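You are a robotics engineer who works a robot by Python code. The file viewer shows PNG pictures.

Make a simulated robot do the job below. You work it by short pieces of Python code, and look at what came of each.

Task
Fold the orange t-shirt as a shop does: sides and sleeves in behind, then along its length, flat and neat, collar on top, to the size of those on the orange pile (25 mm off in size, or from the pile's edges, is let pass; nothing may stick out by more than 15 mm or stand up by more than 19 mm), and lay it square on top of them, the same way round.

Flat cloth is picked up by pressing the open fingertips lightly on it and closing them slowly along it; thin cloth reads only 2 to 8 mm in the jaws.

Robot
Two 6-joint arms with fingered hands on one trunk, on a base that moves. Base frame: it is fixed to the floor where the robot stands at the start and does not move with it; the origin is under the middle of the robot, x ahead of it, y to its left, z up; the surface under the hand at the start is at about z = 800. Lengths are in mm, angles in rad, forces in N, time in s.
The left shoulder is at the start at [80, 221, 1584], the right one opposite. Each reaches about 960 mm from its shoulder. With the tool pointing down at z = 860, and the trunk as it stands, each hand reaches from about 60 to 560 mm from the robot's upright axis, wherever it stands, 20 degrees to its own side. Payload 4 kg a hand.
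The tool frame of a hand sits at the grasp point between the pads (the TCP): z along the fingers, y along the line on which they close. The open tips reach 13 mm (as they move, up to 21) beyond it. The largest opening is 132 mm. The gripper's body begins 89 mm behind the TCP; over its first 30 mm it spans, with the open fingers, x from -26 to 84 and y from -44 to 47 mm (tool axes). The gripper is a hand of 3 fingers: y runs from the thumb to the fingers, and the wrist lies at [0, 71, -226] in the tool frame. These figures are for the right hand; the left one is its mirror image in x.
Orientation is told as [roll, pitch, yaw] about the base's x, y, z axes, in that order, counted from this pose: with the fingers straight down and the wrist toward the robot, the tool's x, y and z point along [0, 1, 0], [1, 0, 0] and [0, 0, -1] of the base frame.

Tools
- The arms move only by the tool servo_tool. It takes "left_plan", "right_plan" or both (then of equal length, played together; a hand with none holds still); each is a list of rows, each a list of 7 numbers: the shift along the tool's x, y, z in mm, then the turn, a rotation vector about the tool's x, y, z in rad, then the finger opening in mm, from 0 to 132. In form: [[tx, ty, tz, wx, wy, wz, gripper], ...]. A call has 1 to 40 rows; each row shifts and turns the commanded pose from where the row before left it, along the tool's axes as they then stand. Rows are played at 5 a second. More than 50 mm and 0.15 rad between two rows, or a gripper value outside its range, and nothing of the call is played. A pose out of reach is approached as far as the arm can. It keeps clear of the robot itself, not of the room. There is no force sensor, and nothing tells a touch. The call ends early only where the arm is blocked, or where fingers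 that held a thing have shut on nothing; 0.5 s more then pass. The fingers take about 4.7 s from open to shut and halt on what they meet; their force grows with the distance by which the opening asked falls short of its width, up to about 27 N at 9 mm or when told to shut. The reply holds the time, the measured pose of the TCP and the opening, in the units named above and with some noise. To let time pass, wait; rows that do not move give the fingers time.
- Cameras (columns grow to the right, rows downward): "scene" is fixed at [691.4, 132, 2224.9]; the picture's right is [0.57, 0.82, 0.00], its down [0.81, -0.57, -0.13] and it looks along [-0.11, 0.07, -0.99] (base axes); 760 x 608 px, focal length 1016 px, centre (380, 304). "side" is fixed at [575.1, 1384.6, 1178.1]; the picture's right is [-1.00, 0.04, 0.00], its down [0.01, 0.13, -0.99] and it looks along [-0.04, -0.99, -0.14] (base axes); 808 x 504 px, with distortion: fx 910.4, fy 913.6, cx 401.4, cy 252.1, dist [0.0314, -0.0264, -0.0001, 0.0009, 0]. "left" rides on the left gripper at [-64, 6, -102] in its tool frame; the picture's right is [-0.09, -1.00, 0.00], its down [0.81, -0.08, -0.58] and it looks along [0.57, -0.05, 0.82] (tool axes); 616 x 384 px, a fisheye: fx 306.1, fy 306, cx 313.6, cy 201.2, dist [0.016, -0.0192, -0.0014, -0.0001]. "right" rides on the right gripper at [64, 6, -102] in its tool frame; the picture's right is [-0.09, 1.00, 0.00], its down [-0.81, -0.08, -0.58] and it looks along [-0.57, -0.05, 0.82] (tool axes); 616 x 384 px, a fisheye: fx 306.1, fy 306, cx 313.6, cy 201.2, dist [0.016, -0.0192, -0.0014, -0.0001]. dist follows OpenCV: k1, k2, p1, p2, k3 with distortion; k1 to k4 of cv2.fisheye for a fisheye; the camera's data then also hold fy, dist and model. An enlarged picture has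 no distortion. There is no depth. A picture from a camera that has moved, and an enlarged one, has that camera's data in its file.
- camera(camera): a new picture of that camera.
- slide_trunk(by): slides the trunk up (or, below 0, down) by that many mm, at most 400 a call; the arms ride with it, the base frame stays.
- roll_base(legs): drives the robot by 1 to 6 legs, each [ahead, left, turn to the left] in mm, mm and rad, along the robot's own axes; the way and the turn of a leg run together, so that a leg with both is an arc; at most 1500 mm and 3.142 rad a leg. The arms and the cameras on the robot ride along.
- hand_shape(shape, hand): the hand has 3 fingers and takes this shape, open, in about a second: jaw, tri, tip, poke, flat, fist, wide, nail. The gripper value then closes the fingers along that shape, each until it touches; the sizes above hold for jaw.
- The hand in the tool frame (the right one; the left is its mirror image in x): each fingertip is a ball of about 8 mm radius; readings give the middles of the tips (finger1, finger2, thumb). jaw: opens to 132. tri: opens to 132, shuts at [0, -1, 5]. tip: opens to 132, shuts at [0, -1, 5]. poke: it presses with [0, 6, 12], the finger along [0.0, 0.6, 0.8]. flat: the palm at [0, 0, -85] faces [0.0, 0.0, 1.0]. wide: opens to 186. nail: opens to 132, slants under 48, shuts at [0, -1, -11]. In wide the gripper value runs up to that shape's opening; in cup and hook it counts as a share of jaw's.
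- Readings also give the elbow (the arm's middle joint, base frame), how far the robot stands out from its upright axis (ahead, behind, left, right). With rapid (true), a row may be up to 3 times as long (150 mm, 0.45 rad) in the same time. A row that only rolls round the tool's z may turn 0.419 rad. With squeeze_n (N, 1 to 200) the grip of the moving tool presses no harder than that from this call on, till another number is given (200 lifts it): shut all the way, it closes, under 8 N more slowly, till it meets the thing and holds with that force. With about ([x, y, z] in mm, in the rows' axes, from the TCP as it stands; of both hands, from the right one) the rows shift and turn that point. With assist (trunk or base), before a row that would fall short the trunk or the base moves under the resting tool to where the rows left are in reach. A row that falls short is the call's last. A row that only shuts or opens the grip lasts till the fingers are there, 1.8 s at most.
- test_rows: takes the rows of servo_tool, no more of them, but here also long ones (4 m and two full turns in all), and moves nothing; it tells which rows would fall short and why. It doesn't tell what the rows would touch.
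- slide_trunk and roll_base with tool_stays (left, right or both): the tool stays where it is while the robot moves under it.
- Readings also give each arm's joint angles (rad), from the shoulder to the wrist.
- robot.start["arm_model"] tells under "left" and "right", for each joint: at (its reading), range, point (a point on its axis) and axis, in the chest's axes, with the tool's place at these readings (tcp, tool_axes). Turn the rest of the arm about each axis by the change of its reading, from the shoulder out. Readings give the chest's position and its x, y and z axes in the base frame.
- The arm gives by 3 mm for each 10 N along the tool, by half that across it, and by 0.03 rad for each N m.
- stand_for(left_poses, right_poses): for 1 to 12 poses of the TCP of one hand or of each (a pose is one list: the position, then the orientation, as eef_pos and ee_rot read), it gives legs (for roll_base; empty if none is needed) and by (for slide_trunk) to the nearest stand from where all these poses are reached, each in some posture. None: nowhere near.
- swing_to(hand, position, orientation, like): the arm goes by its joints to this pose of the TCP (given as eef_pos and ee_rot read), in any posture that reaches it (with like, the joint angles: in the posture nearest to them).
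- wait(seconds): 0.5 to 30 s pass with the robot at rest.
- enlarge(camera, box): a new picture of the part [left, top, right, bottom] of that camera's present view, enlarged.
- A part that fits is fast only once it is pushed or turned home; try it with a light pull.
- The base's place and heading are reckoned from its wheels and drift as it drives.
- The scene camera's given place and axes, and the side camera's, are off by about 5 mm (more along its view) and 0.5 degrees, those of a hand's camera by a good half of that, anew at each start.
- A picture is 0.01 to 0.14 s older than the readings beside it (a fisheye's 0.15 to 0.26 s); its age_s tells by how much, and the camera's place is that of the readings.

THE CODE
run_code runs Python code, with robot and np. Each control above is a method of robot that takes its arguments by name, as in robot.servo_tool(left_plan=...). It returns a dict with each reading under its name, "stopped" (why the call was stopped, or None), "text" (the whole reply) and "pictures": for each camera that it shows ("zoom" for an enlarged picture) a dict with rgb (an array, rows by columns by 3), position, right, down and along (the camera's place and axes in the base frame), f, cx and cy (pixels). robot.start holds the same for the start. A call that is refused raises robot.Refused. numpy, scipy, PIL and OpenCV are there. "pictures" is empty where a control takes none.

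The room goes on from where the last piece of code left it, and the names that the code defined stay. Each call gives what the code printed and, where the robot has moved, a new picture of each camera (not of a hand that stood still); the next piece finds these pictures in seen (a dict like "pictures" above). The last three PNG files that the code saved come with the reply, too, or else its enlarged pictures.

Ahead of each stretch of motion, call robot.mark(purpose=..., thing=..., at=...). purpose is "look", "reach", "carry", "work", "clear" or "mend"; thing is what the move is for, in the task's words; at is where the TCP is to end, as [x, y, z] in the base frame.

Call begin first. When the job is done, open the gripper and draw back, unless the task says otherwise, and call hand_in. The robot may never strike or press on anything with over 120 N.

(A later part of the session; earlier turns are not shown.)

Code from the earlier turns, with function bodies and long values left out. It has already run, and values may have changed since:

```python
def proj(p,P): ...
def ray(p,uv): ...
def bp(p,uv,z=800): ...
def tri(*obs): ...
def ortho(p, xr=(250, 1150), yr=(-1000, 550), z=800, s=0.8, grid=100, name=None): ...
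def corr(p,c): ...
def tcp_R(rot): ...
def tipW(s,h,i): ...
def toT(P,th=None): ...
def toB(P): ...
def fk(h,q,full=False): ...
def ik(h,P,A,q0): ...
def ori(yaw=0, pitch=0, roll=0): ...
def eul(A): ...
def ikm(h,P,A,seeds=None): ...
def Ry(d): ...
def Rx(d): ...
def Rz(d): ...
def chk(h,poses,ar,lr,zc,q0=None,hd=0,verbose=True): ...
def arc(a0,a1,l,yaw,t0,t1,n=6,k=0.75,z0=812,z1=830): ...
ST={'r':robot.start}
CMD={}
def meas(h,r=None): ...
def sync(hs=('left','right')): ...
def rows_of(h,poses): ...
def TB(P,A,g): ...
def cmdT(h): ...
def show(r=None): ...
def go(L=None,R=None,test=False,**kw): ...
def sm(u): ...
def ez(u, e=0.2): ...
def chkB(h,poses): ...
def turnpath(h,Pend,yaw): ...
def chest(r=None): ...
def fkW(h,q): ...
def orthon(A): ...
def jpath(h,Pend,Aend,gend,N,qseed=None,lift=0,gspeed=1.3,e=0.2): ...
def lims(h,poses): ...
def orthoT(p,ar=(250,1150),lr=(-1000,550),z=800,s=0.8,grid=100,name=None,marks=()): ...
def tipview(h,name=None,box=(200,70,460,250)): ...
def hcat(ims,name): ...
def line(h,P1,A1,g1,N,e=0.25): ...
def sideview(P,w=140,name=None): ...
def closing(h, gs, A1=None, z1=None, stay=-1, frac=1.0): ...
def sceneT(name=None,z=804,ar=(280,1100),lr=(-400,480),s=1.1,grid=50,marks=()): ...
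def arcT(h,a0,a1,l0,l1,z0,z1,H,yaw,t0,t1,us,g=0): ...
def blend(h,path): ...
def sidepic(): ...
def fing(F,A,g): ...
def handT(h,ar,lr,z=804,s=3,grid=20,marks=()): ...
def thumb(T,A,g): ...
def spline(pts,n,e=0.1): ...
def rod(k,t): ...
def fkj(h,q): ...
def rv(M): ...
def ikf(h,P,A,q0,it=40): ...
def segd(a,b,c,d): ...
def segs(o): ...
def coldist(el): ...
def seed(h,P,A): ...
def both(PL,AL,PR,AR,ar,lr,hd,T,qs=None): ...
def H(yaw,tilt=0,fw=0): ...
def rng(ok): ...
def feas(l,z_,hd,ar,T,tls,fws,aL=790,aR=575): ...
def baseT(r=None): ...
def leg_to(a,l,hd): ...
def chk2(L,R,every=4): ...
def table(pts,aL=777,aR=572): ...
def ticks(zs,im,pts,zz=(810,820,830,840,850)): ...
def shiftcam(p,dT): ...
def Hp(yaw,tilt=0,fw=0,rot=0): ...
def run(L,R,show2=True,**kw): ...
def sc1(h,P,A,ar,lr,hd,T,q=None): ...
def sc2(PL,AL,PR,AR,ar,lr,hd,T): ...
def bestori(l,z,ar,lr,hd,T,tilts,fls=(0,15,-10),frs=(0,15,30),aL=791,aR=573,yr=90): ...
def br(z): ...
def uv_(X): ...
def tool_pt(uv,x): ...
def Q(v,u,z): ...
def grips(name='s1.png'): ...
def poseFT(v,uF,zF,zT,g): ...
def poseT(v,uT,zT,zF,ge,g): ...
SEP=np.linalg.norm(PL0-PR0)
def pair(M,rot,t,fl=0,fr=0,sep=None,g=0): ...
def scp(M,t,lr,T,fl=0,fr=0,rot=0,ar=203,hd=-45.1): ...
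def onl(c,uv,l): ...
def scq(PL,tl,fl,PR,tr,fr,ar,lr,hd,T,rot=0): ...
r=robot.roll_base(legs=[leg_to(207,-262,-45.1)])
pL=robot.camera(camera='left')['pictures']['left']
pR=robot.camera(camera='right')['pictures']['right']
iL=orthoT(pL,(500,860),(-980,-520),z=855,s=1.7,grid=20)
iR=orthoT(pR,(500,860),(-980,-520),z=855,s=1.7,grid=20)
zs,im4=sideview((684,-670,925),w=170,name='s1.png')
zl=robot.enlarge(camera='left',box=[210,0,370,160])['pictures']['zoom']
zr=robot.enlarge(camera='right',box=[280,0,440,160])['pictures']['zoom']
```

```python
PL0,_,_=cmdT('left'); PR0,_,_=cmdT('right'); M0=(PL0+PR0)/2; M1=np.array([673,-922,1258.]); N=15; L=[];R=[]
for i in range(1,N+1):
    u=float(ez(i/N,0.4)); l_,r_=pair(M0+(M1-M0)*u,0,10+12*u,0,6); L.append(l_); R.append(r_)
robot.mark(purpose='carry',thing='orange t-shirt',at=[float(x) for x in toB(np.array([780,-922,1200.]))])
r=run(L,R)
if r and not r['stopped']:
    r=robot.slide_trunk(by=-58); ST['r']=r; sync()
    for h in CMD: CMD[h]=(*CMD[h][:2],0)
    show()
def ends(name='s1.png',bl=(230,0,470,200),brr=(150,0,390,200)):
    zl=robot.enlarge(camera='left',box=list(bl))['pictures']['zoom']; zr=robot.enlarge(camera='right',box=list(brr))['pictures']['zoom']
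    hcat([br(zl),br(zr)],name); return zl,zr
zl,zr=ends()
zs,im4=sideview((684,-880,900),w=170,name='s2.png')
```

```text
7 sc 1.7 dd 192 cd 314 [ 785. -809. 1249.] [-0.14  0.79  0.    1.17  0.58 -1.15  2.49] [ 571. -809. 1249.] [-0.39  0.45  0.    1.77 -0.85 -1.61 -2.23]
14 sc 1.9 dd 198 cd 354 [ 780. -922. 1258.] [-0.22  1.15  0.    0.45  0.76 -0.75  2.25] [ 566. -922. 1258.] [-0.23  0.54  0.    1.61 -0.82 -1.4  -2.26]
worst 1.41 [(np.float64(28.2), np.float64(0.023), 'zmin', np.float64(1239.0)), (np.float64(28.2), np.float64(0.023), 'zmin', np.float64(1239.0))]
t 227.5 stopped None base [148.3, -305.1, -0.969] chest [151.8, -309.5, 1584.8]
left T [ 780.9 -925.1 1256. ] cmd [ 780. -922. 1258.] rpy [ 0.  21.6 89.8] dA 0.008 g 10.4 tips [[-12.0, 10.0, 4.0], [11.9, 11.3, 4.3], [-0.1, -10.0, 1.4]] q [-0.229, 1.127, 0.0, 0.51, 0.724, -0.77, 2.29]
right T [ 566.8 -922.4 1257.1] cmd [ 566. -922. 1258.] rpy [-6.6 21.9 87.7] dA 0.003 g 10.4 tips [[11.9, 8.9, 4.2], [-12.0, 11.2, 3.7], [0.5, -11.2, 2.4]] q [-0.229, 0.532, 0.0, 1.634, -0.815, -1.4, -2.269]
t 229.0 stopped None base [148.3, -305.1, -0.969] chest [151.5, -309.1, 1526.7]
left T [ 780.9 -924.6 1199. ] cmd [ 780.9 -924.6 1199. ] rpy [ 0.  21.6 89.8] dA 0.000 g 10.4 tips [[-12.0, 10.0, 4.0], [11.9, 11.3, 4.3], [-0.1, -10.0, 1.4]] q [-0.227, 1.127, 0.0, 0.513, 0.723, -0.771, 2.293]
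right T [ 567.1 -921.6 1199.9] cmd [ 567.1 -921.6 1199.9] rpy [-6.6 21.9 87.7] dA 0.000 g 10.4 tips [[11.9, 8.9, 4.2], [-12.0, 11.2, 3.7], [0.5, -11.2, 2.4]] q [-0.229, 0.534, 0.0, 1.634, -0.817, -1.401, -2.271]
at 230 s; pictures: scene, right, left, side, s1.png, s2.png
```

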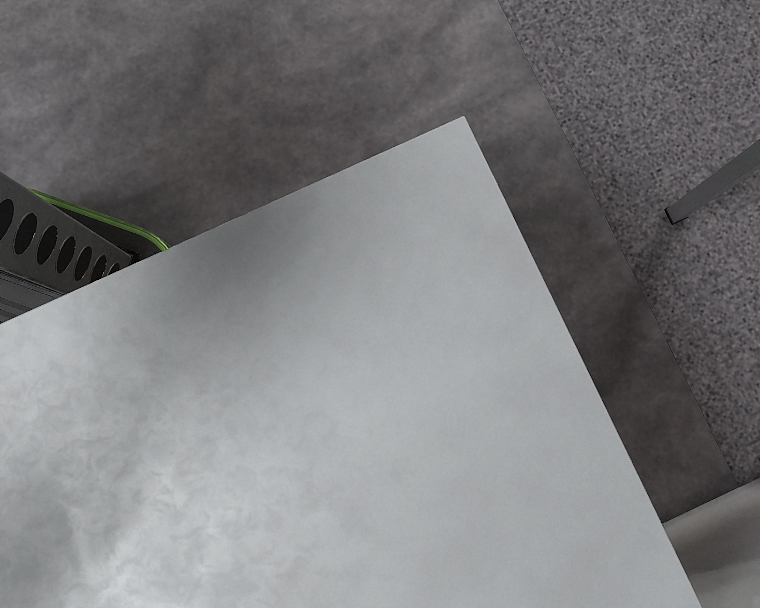

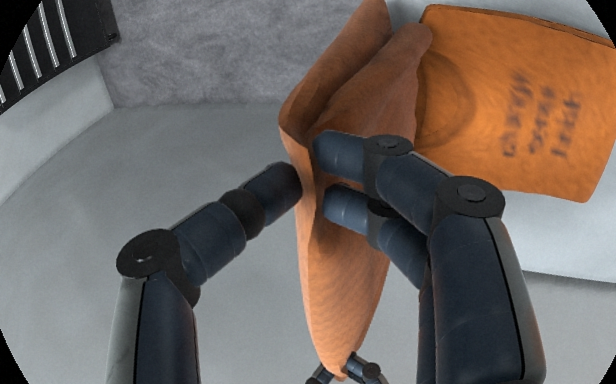

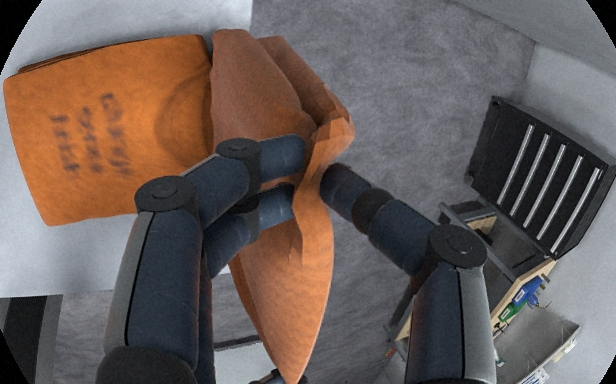

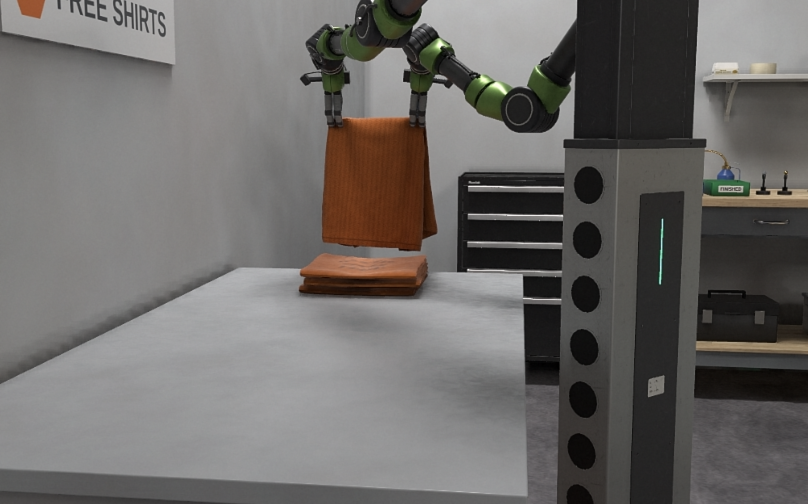

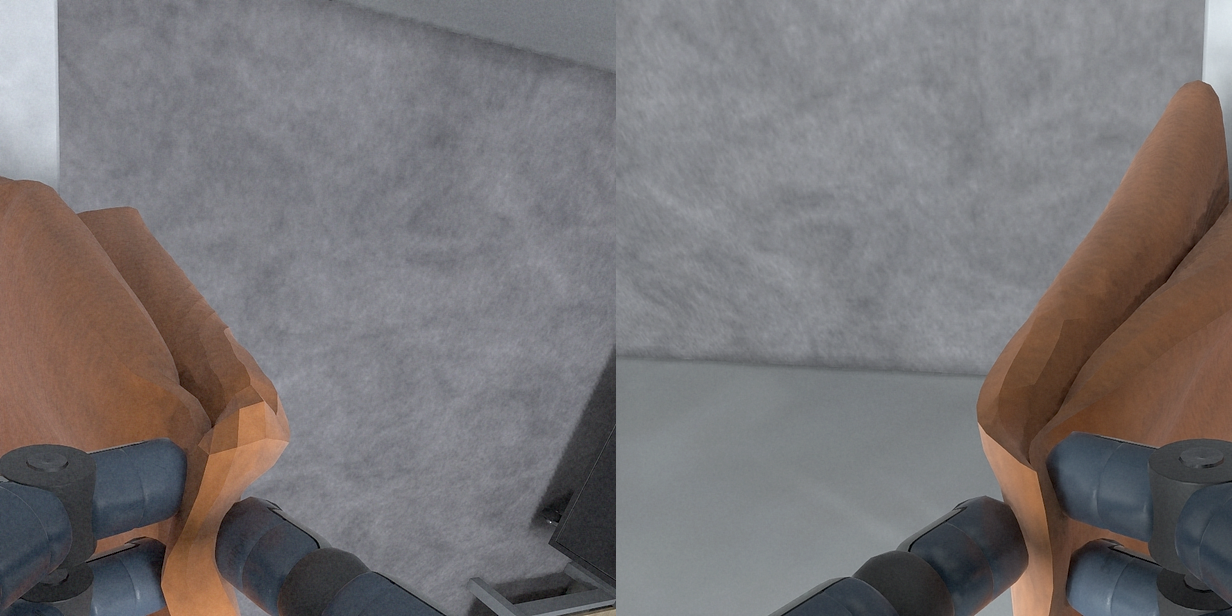

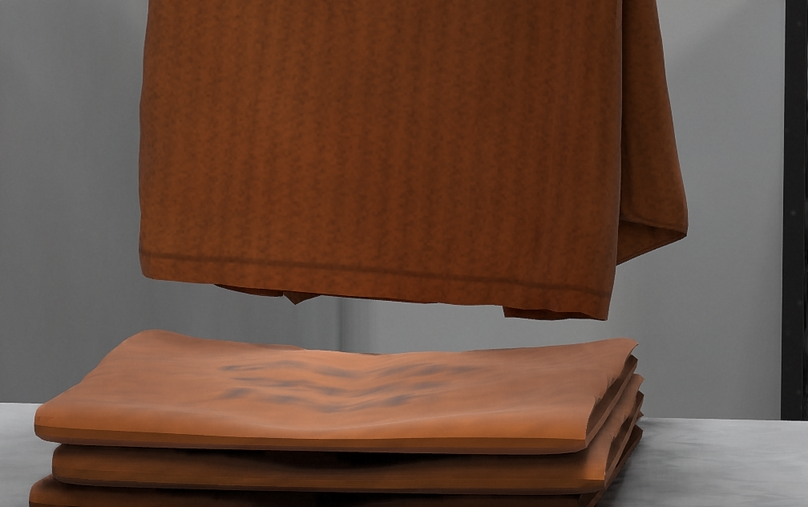

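```python
zl,zr=ends(bl=(160,0,320,140),brr=(330,0,490,140))
pL=robot.camera(camera='left')['pictures']['left']; pR=robot.camera(camera='right')['pictures']['right']
for nm,c,uv,z_ in (('hem far out',pL,(214,33),882),('hem far in',pL,(247,32),882),('sh far',pL,(283,38),878),('hem near out',pR,(432,30),863),('hem near in',pR,(405,27),863),('sh near',pR,(378,-3),899)): print(nm,toT(bp(c,uv,z_)).round())
for nm,uv,l in (('hem far',(145,275),-905),('hem near',(606,319),-890),('sh near',(687,234),-945),('far tip',(296,304),-990)): print(nm,onl(zs,uv,l))
iL=orthoT(pL,(500,860),(-1020,-520),z=853,s=1.6,grid=20); iR=orthoT(pR,(500,860),(-1020,-520),z=853,s=1.6,grid=20); hcat([iL,iR],'s3.png')
```

```text
hem far out [ 816. -912.  882.]
hem far in [ 816. -955.  882.]
sh far [  807. -1005.   878.]
hem near out [ 564. -888.  863.]
hem near in [ 562. -924.  863.]
sh near [ 518. -950.  899.]
hem far [ 835.1 -905.   882.2]
hem near [ 572.9 -890.   864.3]
sh near [ 533.3 -945.   906. ]
far tip [ 764.3 -990.   856.4]
at 230 s; pictures: s1.png, s3.png
```

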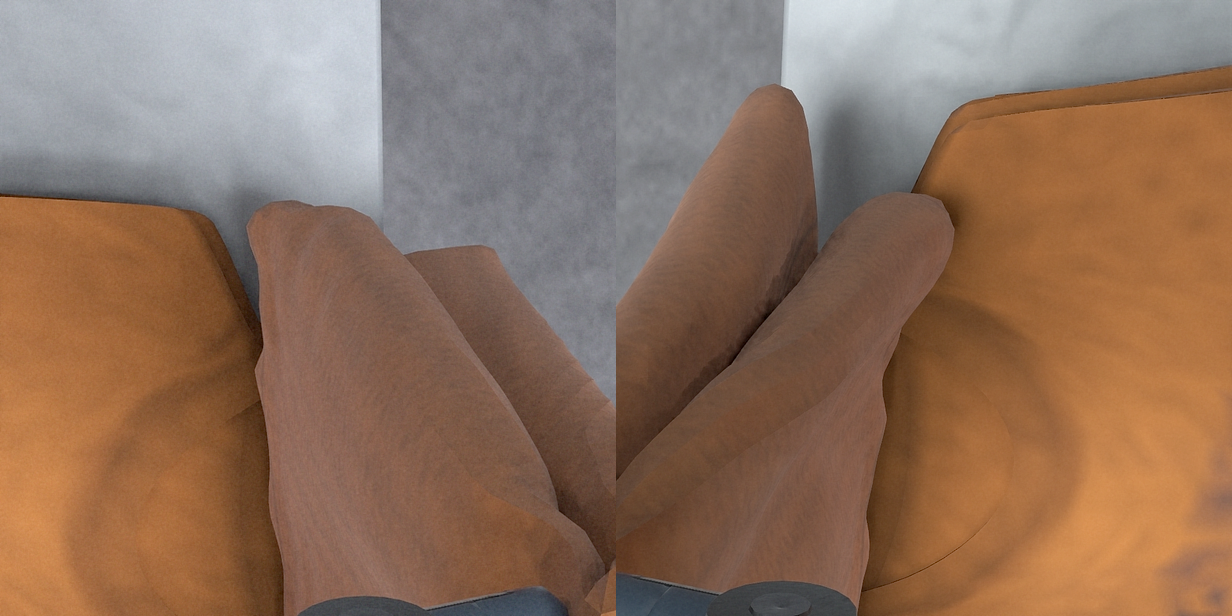

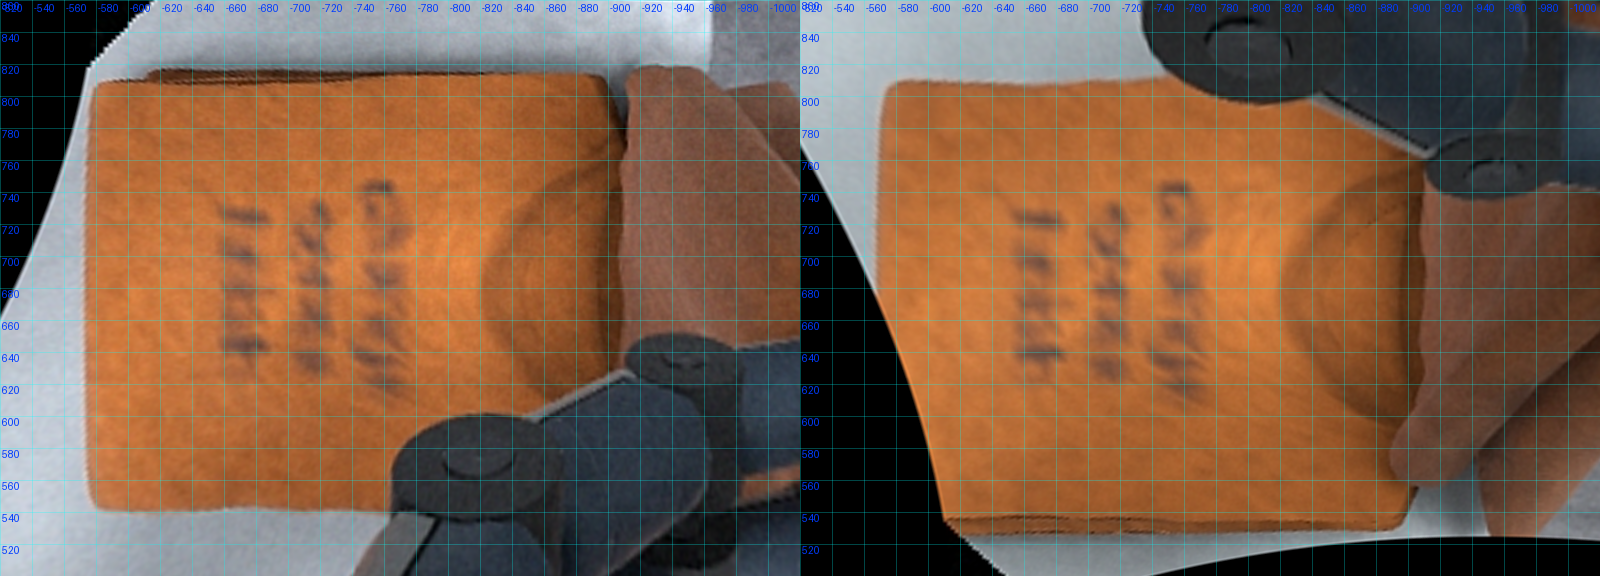

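```python
def pair2(PL,PR,tl,tr,fl=0,fr=6,g=(0,0)):
    PL=np.array(PL,float); PR=np.array(PR,float); d=PL-PR; n=np.linalg.norm(d); m=(PL+PR)/2; d=d/n*min(n,SEP); PL=m+d/2; PR=m-d/2
    rot=np.degrees(np.arctan2(d[1],d[0]))
    return TB(PL,Hp(90,tl,fl,rot),g[0]),TB(PR,Hp(90,tr,fr,rot),g[1])
def path2(keys,n,e=0.15):
    K=np.array(keys,float); s_=np.r_[0,np.cumsum(np.maximum(np.linalg.norm(np.diff(K[:,:3],axis=0),axis=1),np.linalg.norm(np.diff(K[:,3:6],axis=0),axis=1)))]
    from scipy.interpolate import PchipInterpolator
    f=PchipInterpolator(s_,K); L=[];R=[]
    for i in range(1,n+1):
        k=f(s_[-1]*min(1,float(ez(i/n,e)))); l_,r_=pair2(k[:3],k[3:6],*k[6:10]); L.append(l_); R.append(r_)
    return L,R
PL0,_,_=cmdT('left'); PR0,_,_=cmdT('right')
keys=[[*PL0,*PR0,22,22,0,6],[780,-906,1168,567,-921,1184,24,22,0,6],[781,-880,1161,568,-895,1177,25,22,0,6],[783,-856,1152,570,-871,1168,26,22,0,6],[788,-808,1112,575,-823,1127,28,23,0,6]]
L,R=path2(keys,18)
robot.mark(purpose='carry',thing='orange t-shirt',at=[float(x) for x in L[-1][0]])
r=run(L,R)
zl,zr=ends(bl=(200,0,400,160),brr=(230,0,430,160))
zs,im4=sideview((684,-850,900),w=170,name='s2.png')
pL=robot.camera(camera='left')['pictures']['left']; pR=robot.camera(camera='right')['pictures']['right']
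iL=orthoT(pL,(500,860),(-1020,-520),z=855,s=1.6,grid=20); iR=orthoT(pR,(500,860),(-1020,-520),z=855,s=1.6,grid=20); hcat([iL,iR],'s3.png')
```

```text
7 sc 2.4 dd 210 cd 327 [ 781. -877. 1160.] [-0.19  0.85  0.    0.91  0.67 -0.8   2.4 ] [ 568. -892. 1176.] [-0.27  0.46  0.    1.66 -0.8  -1.36 -2.26]
15 sc 2.2 dd 206 cd 286 [ 787. -813. 1118.] [-0.12  0.63  0.    1.16  0.77 -0.84  2.32] [ 574. -828. 1133.] [-0.39  0.35  0.    1.69 -0.9  -1.38 -2.13]
17 sc 2.2 dd 205 cd 282 [ 788. -808. 1112.] [-0.11  0.62  0.    1.16  0.78 -0.83  2.31] [ 575. -823. 1127.] [-0.4   0.34  0.    1.69 -0.91 -1.38 -2.11]
worst 1.02 [(np.float64(10.6), np.float64(0.03), 'zmin', np.float64(1112.0)), (np.float64(12.3), np.float64(0.029), 'zmin', np.float64(1127.0))]
t 234.5 stopped None base [148.3, -305.1, -0.969] chest [151.5, -308.0, 1526.6]
left T [ 786.5 -805.9 1111.2] cmd [ 788. -808. 1112.] rpy [ 0.2 28.2 94.4] dA 0.006 g 10.4 tips [[-12.0, 10.0, 4.0], [11.9, 11.3, 4.3], [-0.1, -10.0, 1.4]] q [-0.113, 0.592, 0.0, 1.213, 0.764, -0.841, 2.334]
right T [ 574.8 -823.6 1126.7] cmd [ 575. -823. 1127.] rpy [-6.5 22.5 91.6] dA 0.006 g 10.4 tips [[11.9, 8.9, 4.2], [-12.0, 11.2, 3.7], [0.5, -11.2, 2.4]] q [-0.4, 0.337, 0.0, 1.71, -0.904, -1.384, -2.121]
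at 235 s; pictures: scene, right, left, side, s1.png, s2.png, s3.png
```

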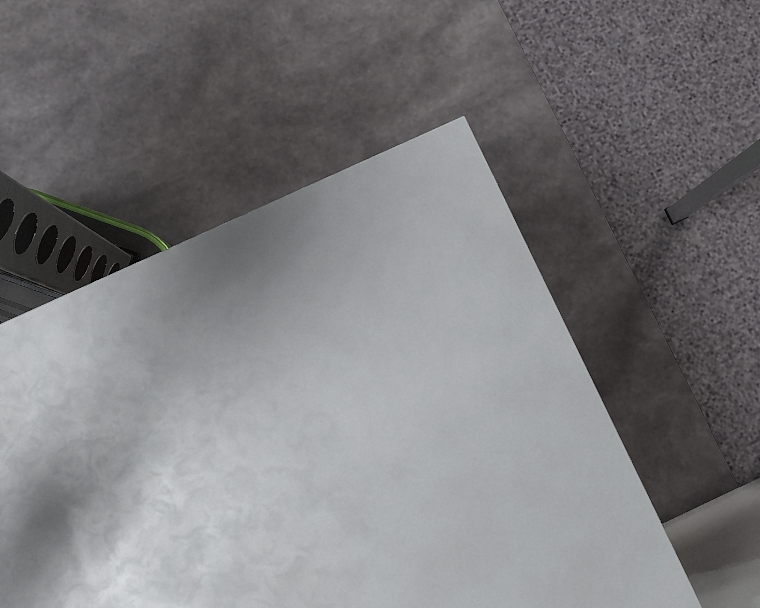

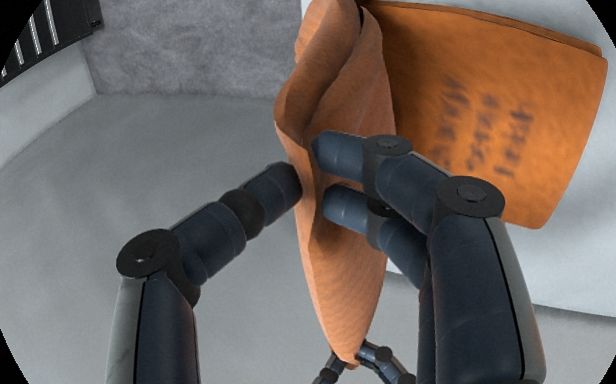

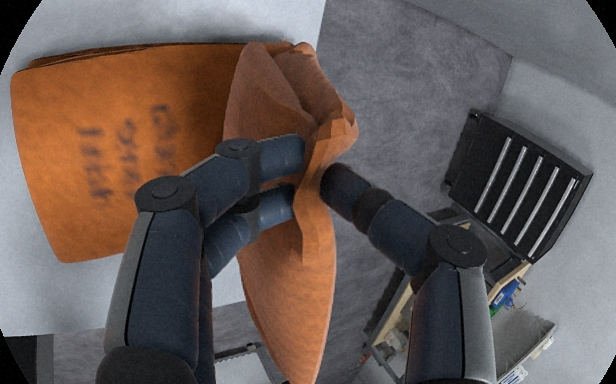

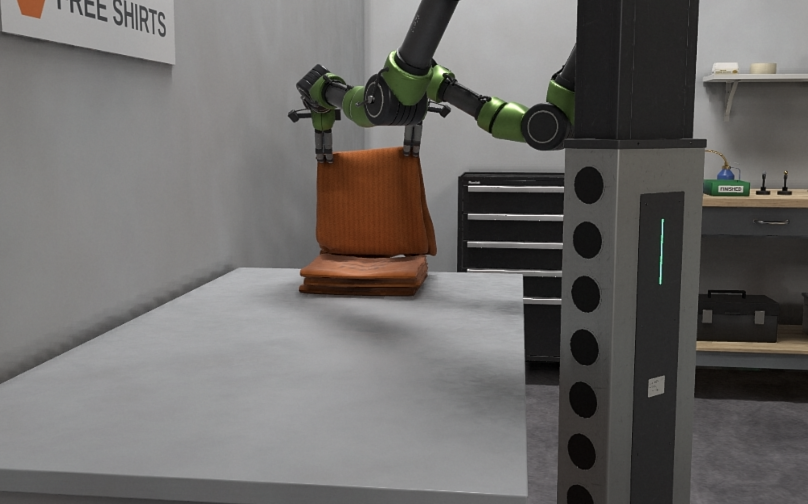

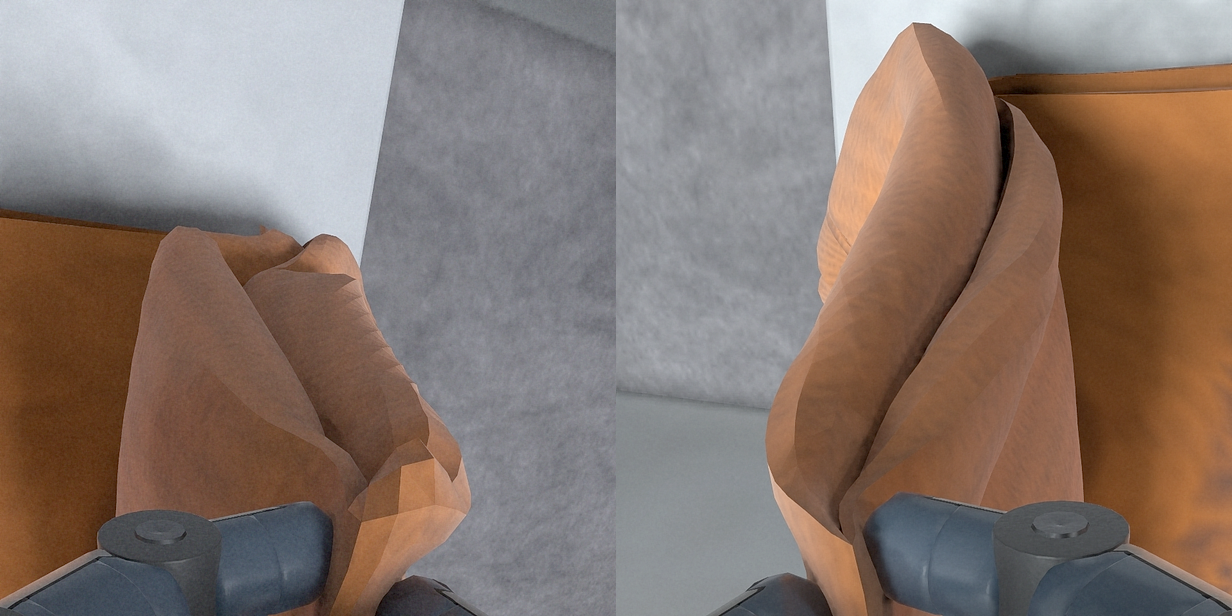

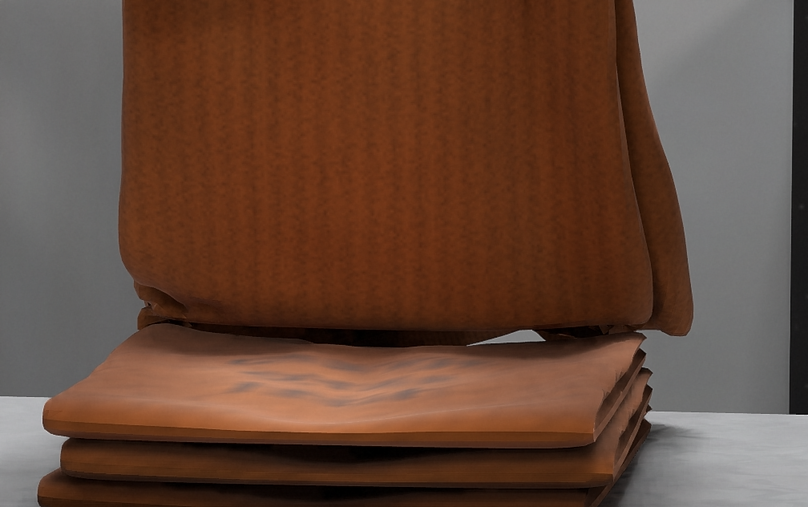

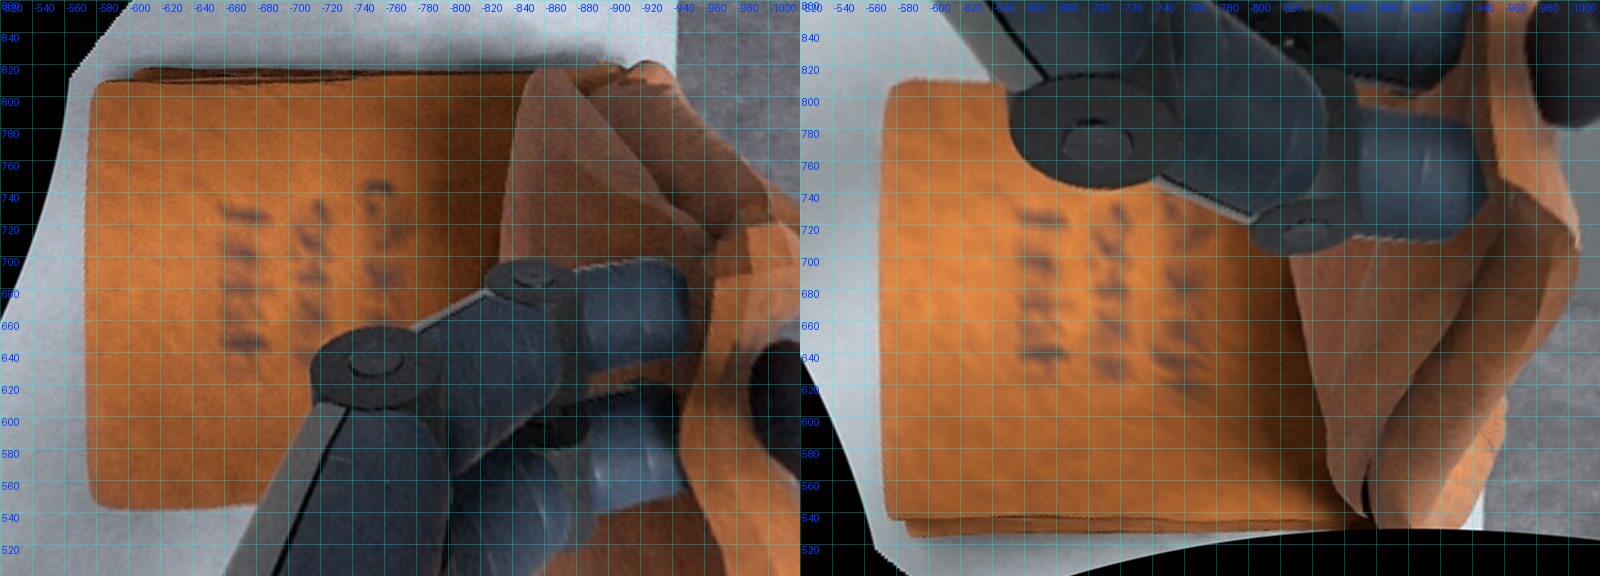

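```python
PL0,_,_=cmdT('left'); PR0,_,_=cmdT('right')
keys=[[*PL0,*PR0,28,23,0,6],[793,-745,1052,580,-759,1064,34,25,0,6],[793,-682,990,580,-695,999,40,27,0,6]]
L,R=path2(keys,14)
robot.mark(purpose='carry',thing='orange t-shirt',at=[float(x) for x in L[-1][0]])
r=run(L,R)
zl,zr=ends(bl=(180,0,480,240),brr=(150,0,450,240))
zs,im4=sideview((684,-780,900),w=190,name='s2.png')
pL=robot.camera(camera='left')['pictures']['left']; pR=robot.camera(camera='right')['pictures']['right']
iL=orthoT(pL,(480,880),(-1020,-520),z=868,s=1.6,grid=20); iR=orthoT(pR,(480,880),(-1020,-520),z=868,s=1.6,grid=20); hcat([iL,iR],'s3.png')
```

```text
7 sc 1.8 dd 195 cd 238 [ 793. -734. 1041.] [ 0.01  0.39  0.    1.25  1.11 -0.79  1.96] [ 580. -748. 1053.] [-0.57  0.24  0.    1.59 -1.06 -1.39 -1.84]
13 sc 1.4 dd 185 cd 219 [ 793. -682.  990.] [ 0.1   0.28  0.    1.22  1.39 -0.82  1.64] [ 580. -695.  999.] [-0.7   0.2   0.    1.47 -1.15 -1.43 -1.64]
worst 1.41 [(np.float64(14.8), np.float64(0.018), 'zmin', np.float64(990.0)), (np.float64(15.2), np.float64(0.006), 'zmin', np.float64(999.0))]
t 237.8 stopped None base [148.3, -305.1, -0.969] chest [151.3, -306.5, 1526.7]
left T [ 792.1 -680.   989. ] cmd [ 793. -682.  990.] rpy [ 0.3 40.2 94. ] dA 0.008 g 10.4 tips [[-12.0, 10.0, 4.0], [11.9, 11.3, 4.3], [-0.1, -10.0, 1.4]] q [0.099, 0.265, 0.0, 1.248, 1.393, -0.812, 1.655]
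right T [ 579.9 -695.1  999.2] cmd [ 580. -695.  999.] rpy [-6.8 26.8 90.2] dA 0.004 g 10.4 tips [[11.9, 8.9, 4.2], [-12.0, 11.2, 3.7], [0.5, -11.2, 2.4]] q [-0.696, 0.195, 0.0, 1.492, -1.147, -1.433, -1.641]
at 238 s; pictures: scene, right, left, side, s1.png, s2.png, s3.png
```

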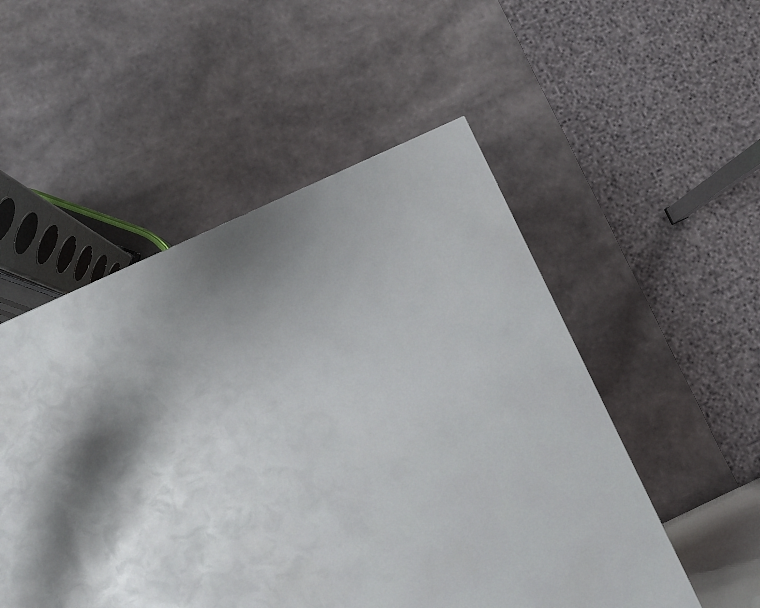

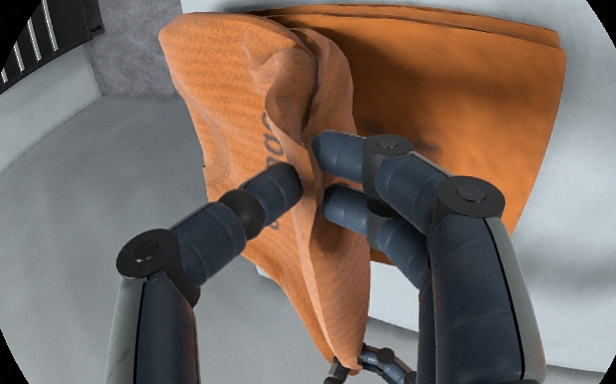

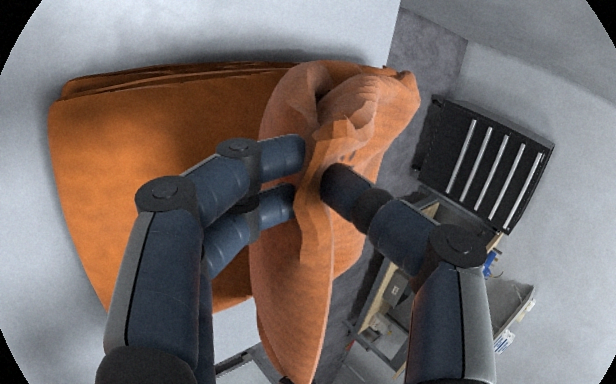

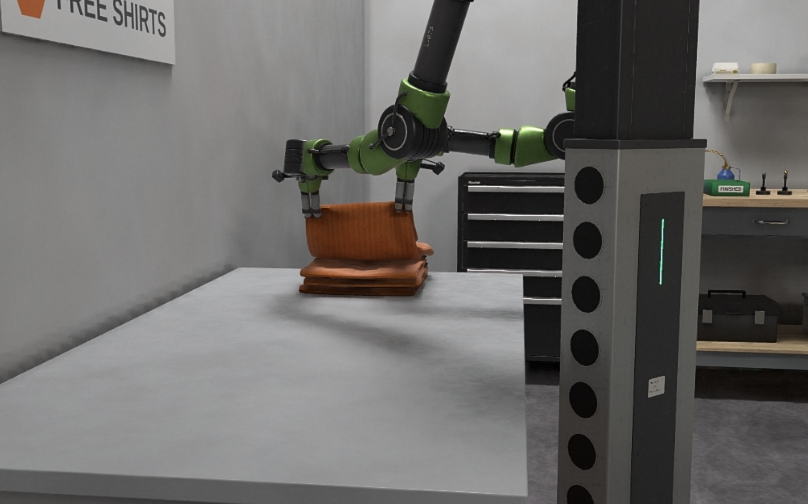

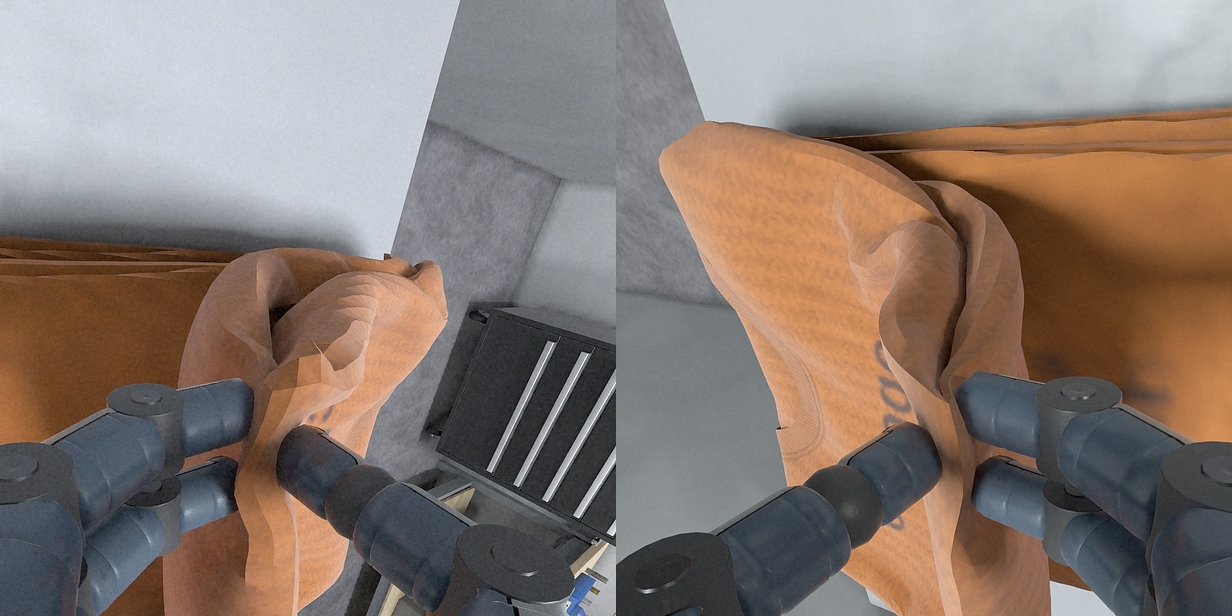

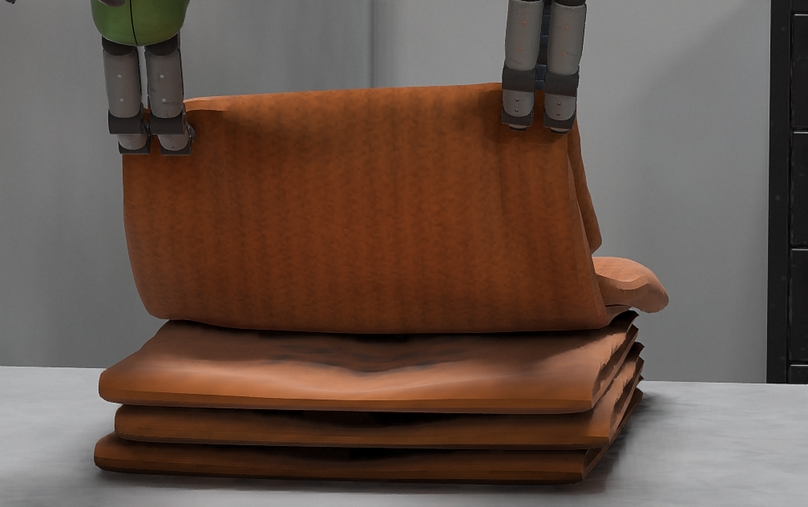

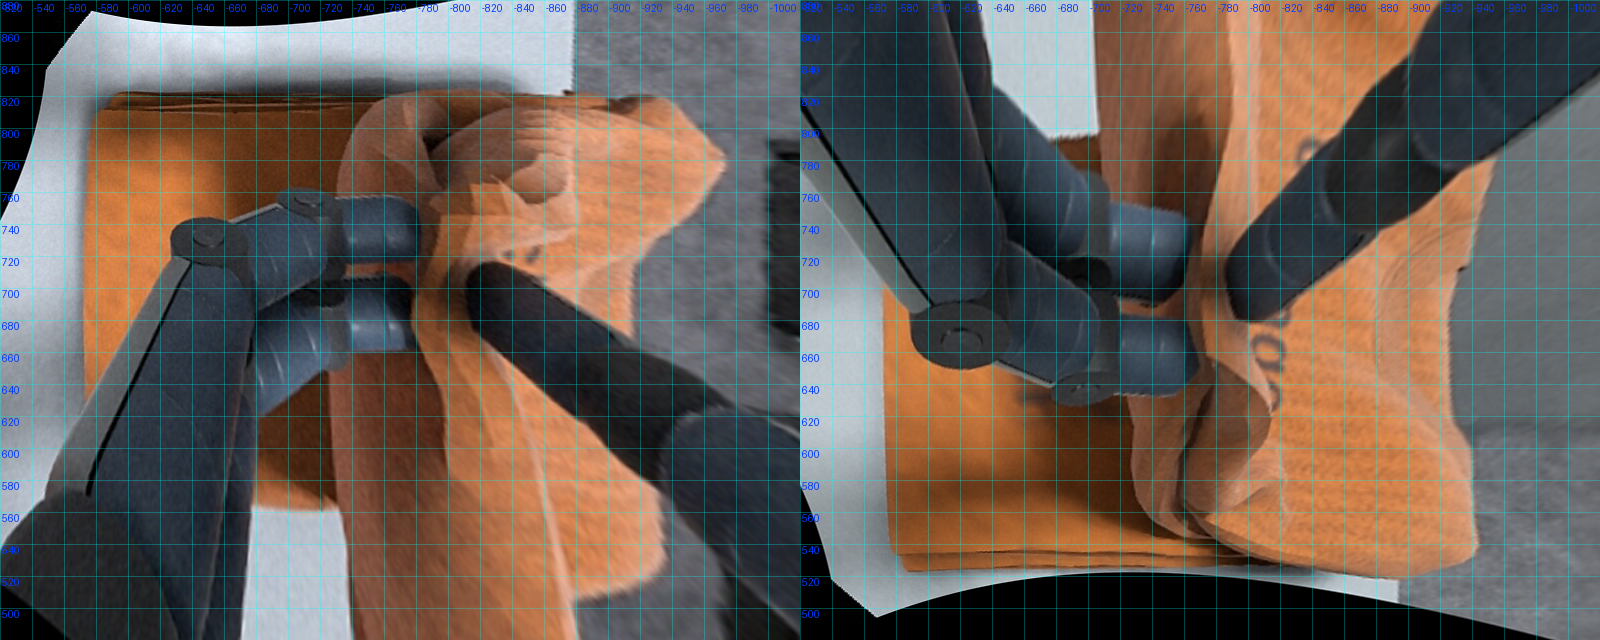

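```python
PL0,_,_=cmdT('left'); PR0,_,_=cmdT('right')
keys=[[*PL0,*PR0,40,27,0,6],[791,-638,974,578,-650,982,44,28,0,6],[788,-602,930,575,-613,936,47,28,0,5],[786,-582,897,573,-593,901,48,28,0,4]]
L,R=path2(keys,14,e=0.2)
robot.mark(purpose='carry',thing='orange t-shirt',at=[float(x) for x in L[-1][0]])
r=run(L,R)
def both_ortho(z=868,name='s3.png'):
    pL=robot.camera(camera='left')['pictures']['left']; pR=robot.camera(camera='right')['pictures']['right']
    iL=orthoT(pL,(480,880),(-1000,-520),z=z,s=1.7,grid=20); iR=orthoT(pR,(480,880),(-1000,-520),z=z,s=1.7,grid=20); hcat([iL,iR],name); return pL,pR
zl,zr=ends(bl=(220,20,520,300),brr=(100,20,400,300))
zs,im4=sideview((684,-700,870),w=190,name='s2.png')
pL,pR=both_ortho(872)
```

```text
7 sc 0.6 dd 166 cd 206 [ 789. -613.  947.] [ 0.24  0.18  0.    1.16  1.65 -0.97  1.34] [ 576. -624.  954.] [-0.86  0.21  0.    1.33 -1.19 -1.53 -1.45]
13 sc 0.3 dd 157 cd 211 [ 786. -582.  897.] [ 0.31  0.2   0.    0.95  1.77 -1.07  1.11] [ 573. -593.  901.] [-0.93  0.26  0.    1.1  -1.18 -1.54 -1.28]
worst 0.27 [(np.float64(13.3), np.float64(0.019), 'zmin', np.float64(897.0)), (np.float64(13.8), np.float64(0.006), 'zmin', np.float64(901.0))]
t 241.3 stopped None base [148.3, -305.1, -0.969] chest [151.6, -305.9, 1526.6]
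left T [ 785.  -580.4  895.6] cmd [ 786. -582.  897.] rpy [-0.1 48.3 93. ] dA 0.006 g 10.4 tips [[-12.0, 10.0, 4.0], [11.9, 11.3, 4.3], [-0.1, -10.0, 1.4]] q [0.309, 0.185, 0.0, 0.977, 1.775, -1.068, 1.114]
right T [ 573.5 -593.4  901.2] cmd [ 573. -593.  901.] rpy [-4.4 27.9 90.8] dA 0.002 g 10.4 tips [[11.9, 8.9, 4.2], [-12.0, 11.2, 3.7], [0.5, -11.2, 2.4]] q [-0.927, 0.251, 0.0, 1.119, -1.185, -1.546, -1.29]
at 241 s; pictures: scene, right, left, side, s1.png, s2.png, s3.png
```

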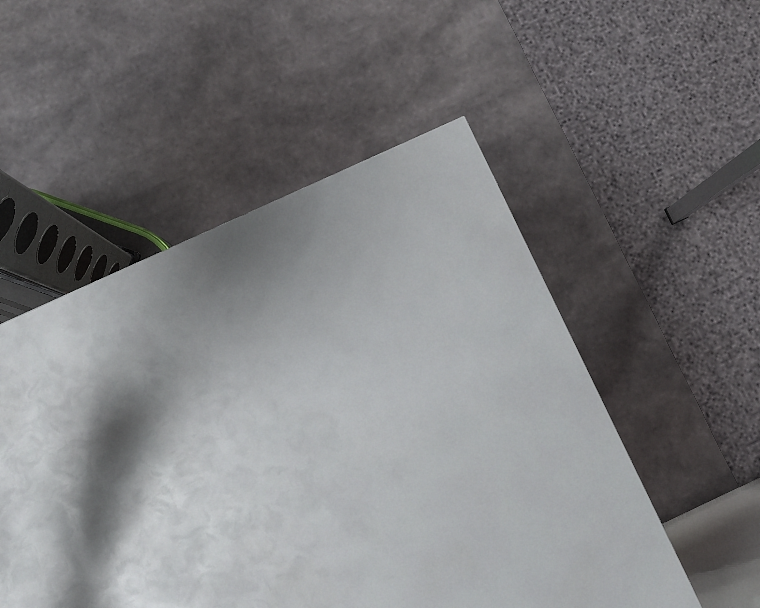

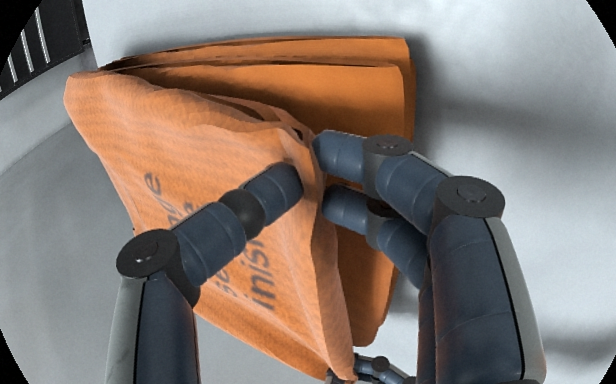

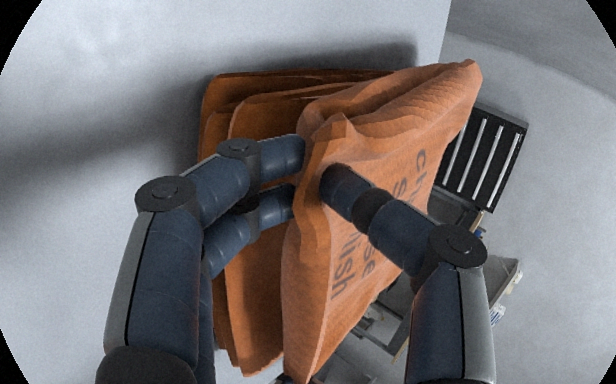

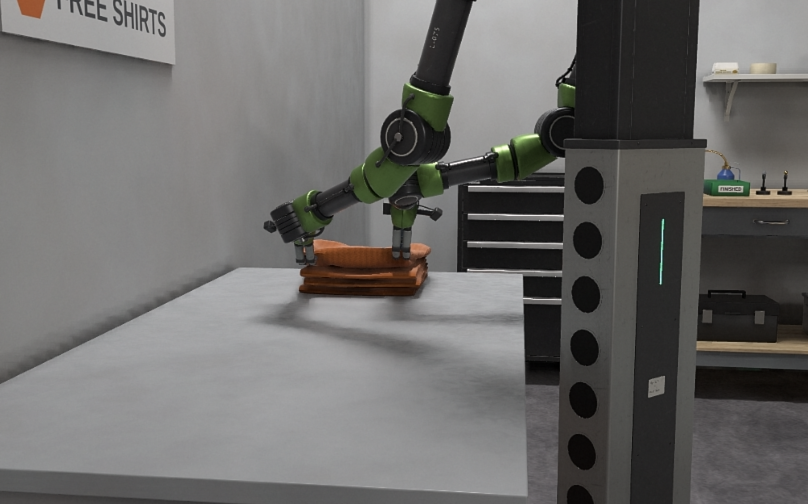

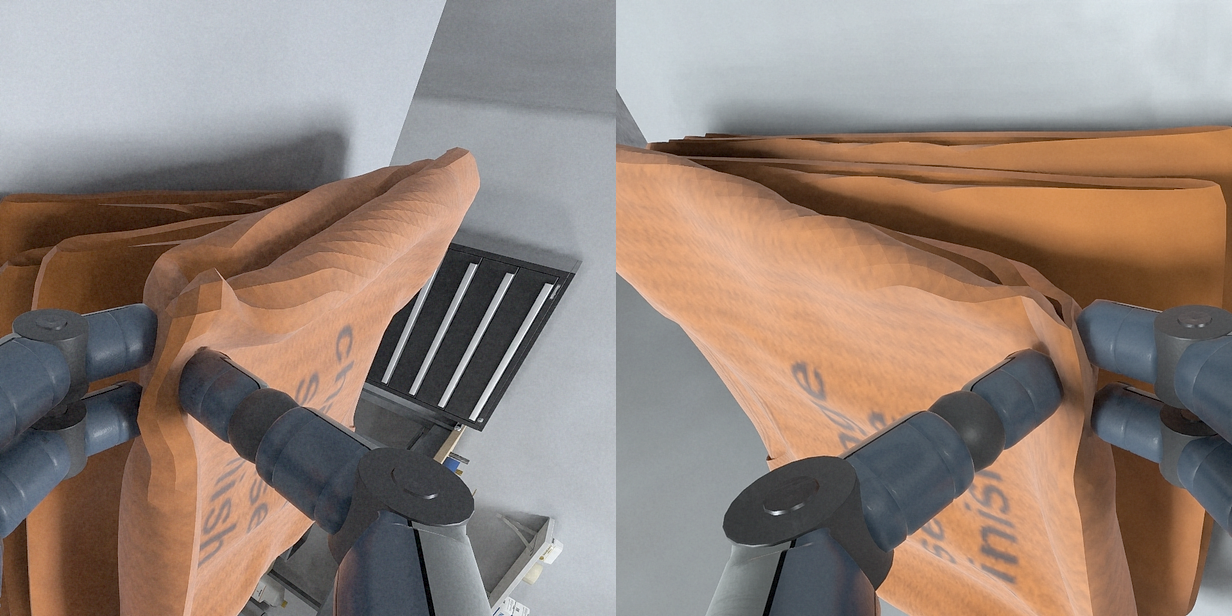

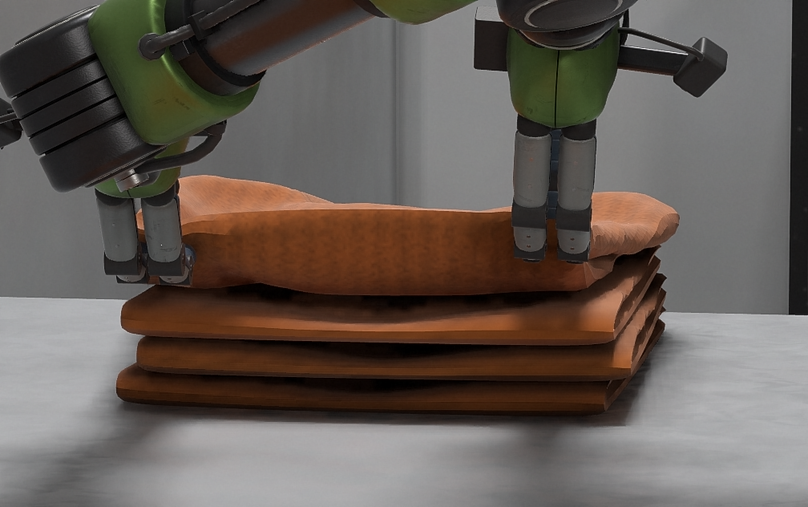

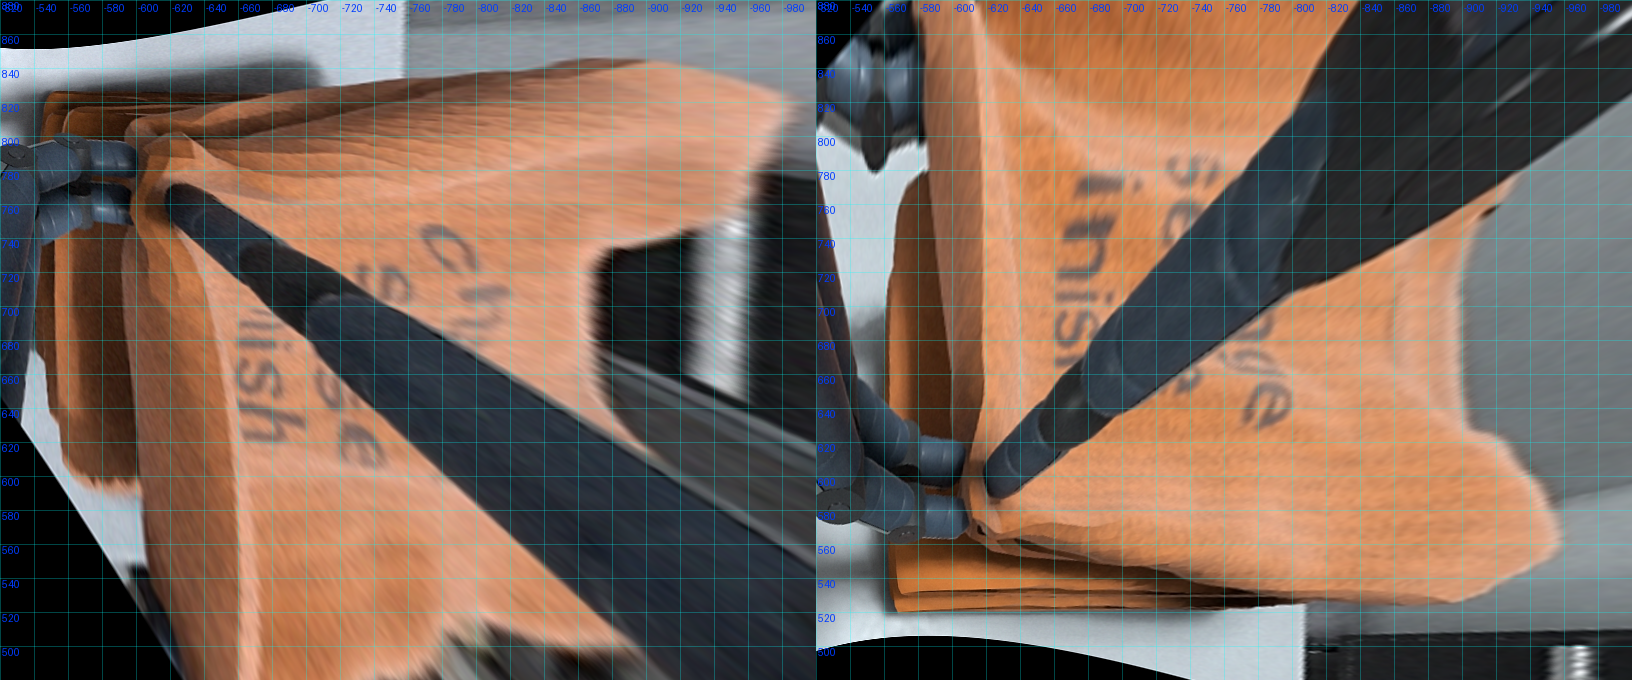

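```python
zl=robot.enlarge(camera='left',box=[370,40,520,270])['pictures']['zoom']; zr=robot.enlarge(camera='right',box=[40,50,220,290])['pictures']['zoom']
hcat([br(zl),br(zr)],'s1.png')
zs,im4=sideview((684,-880,875),w=150,name='s2.png')
print(toT(zl['position']),toT(zr['position']))
```

```text
[ 845.0016 -496.7123  959.8   ] [ 501.0116 -544.2737  983.5   ]
at 241 s; pictures: s1.png, s2.png
```

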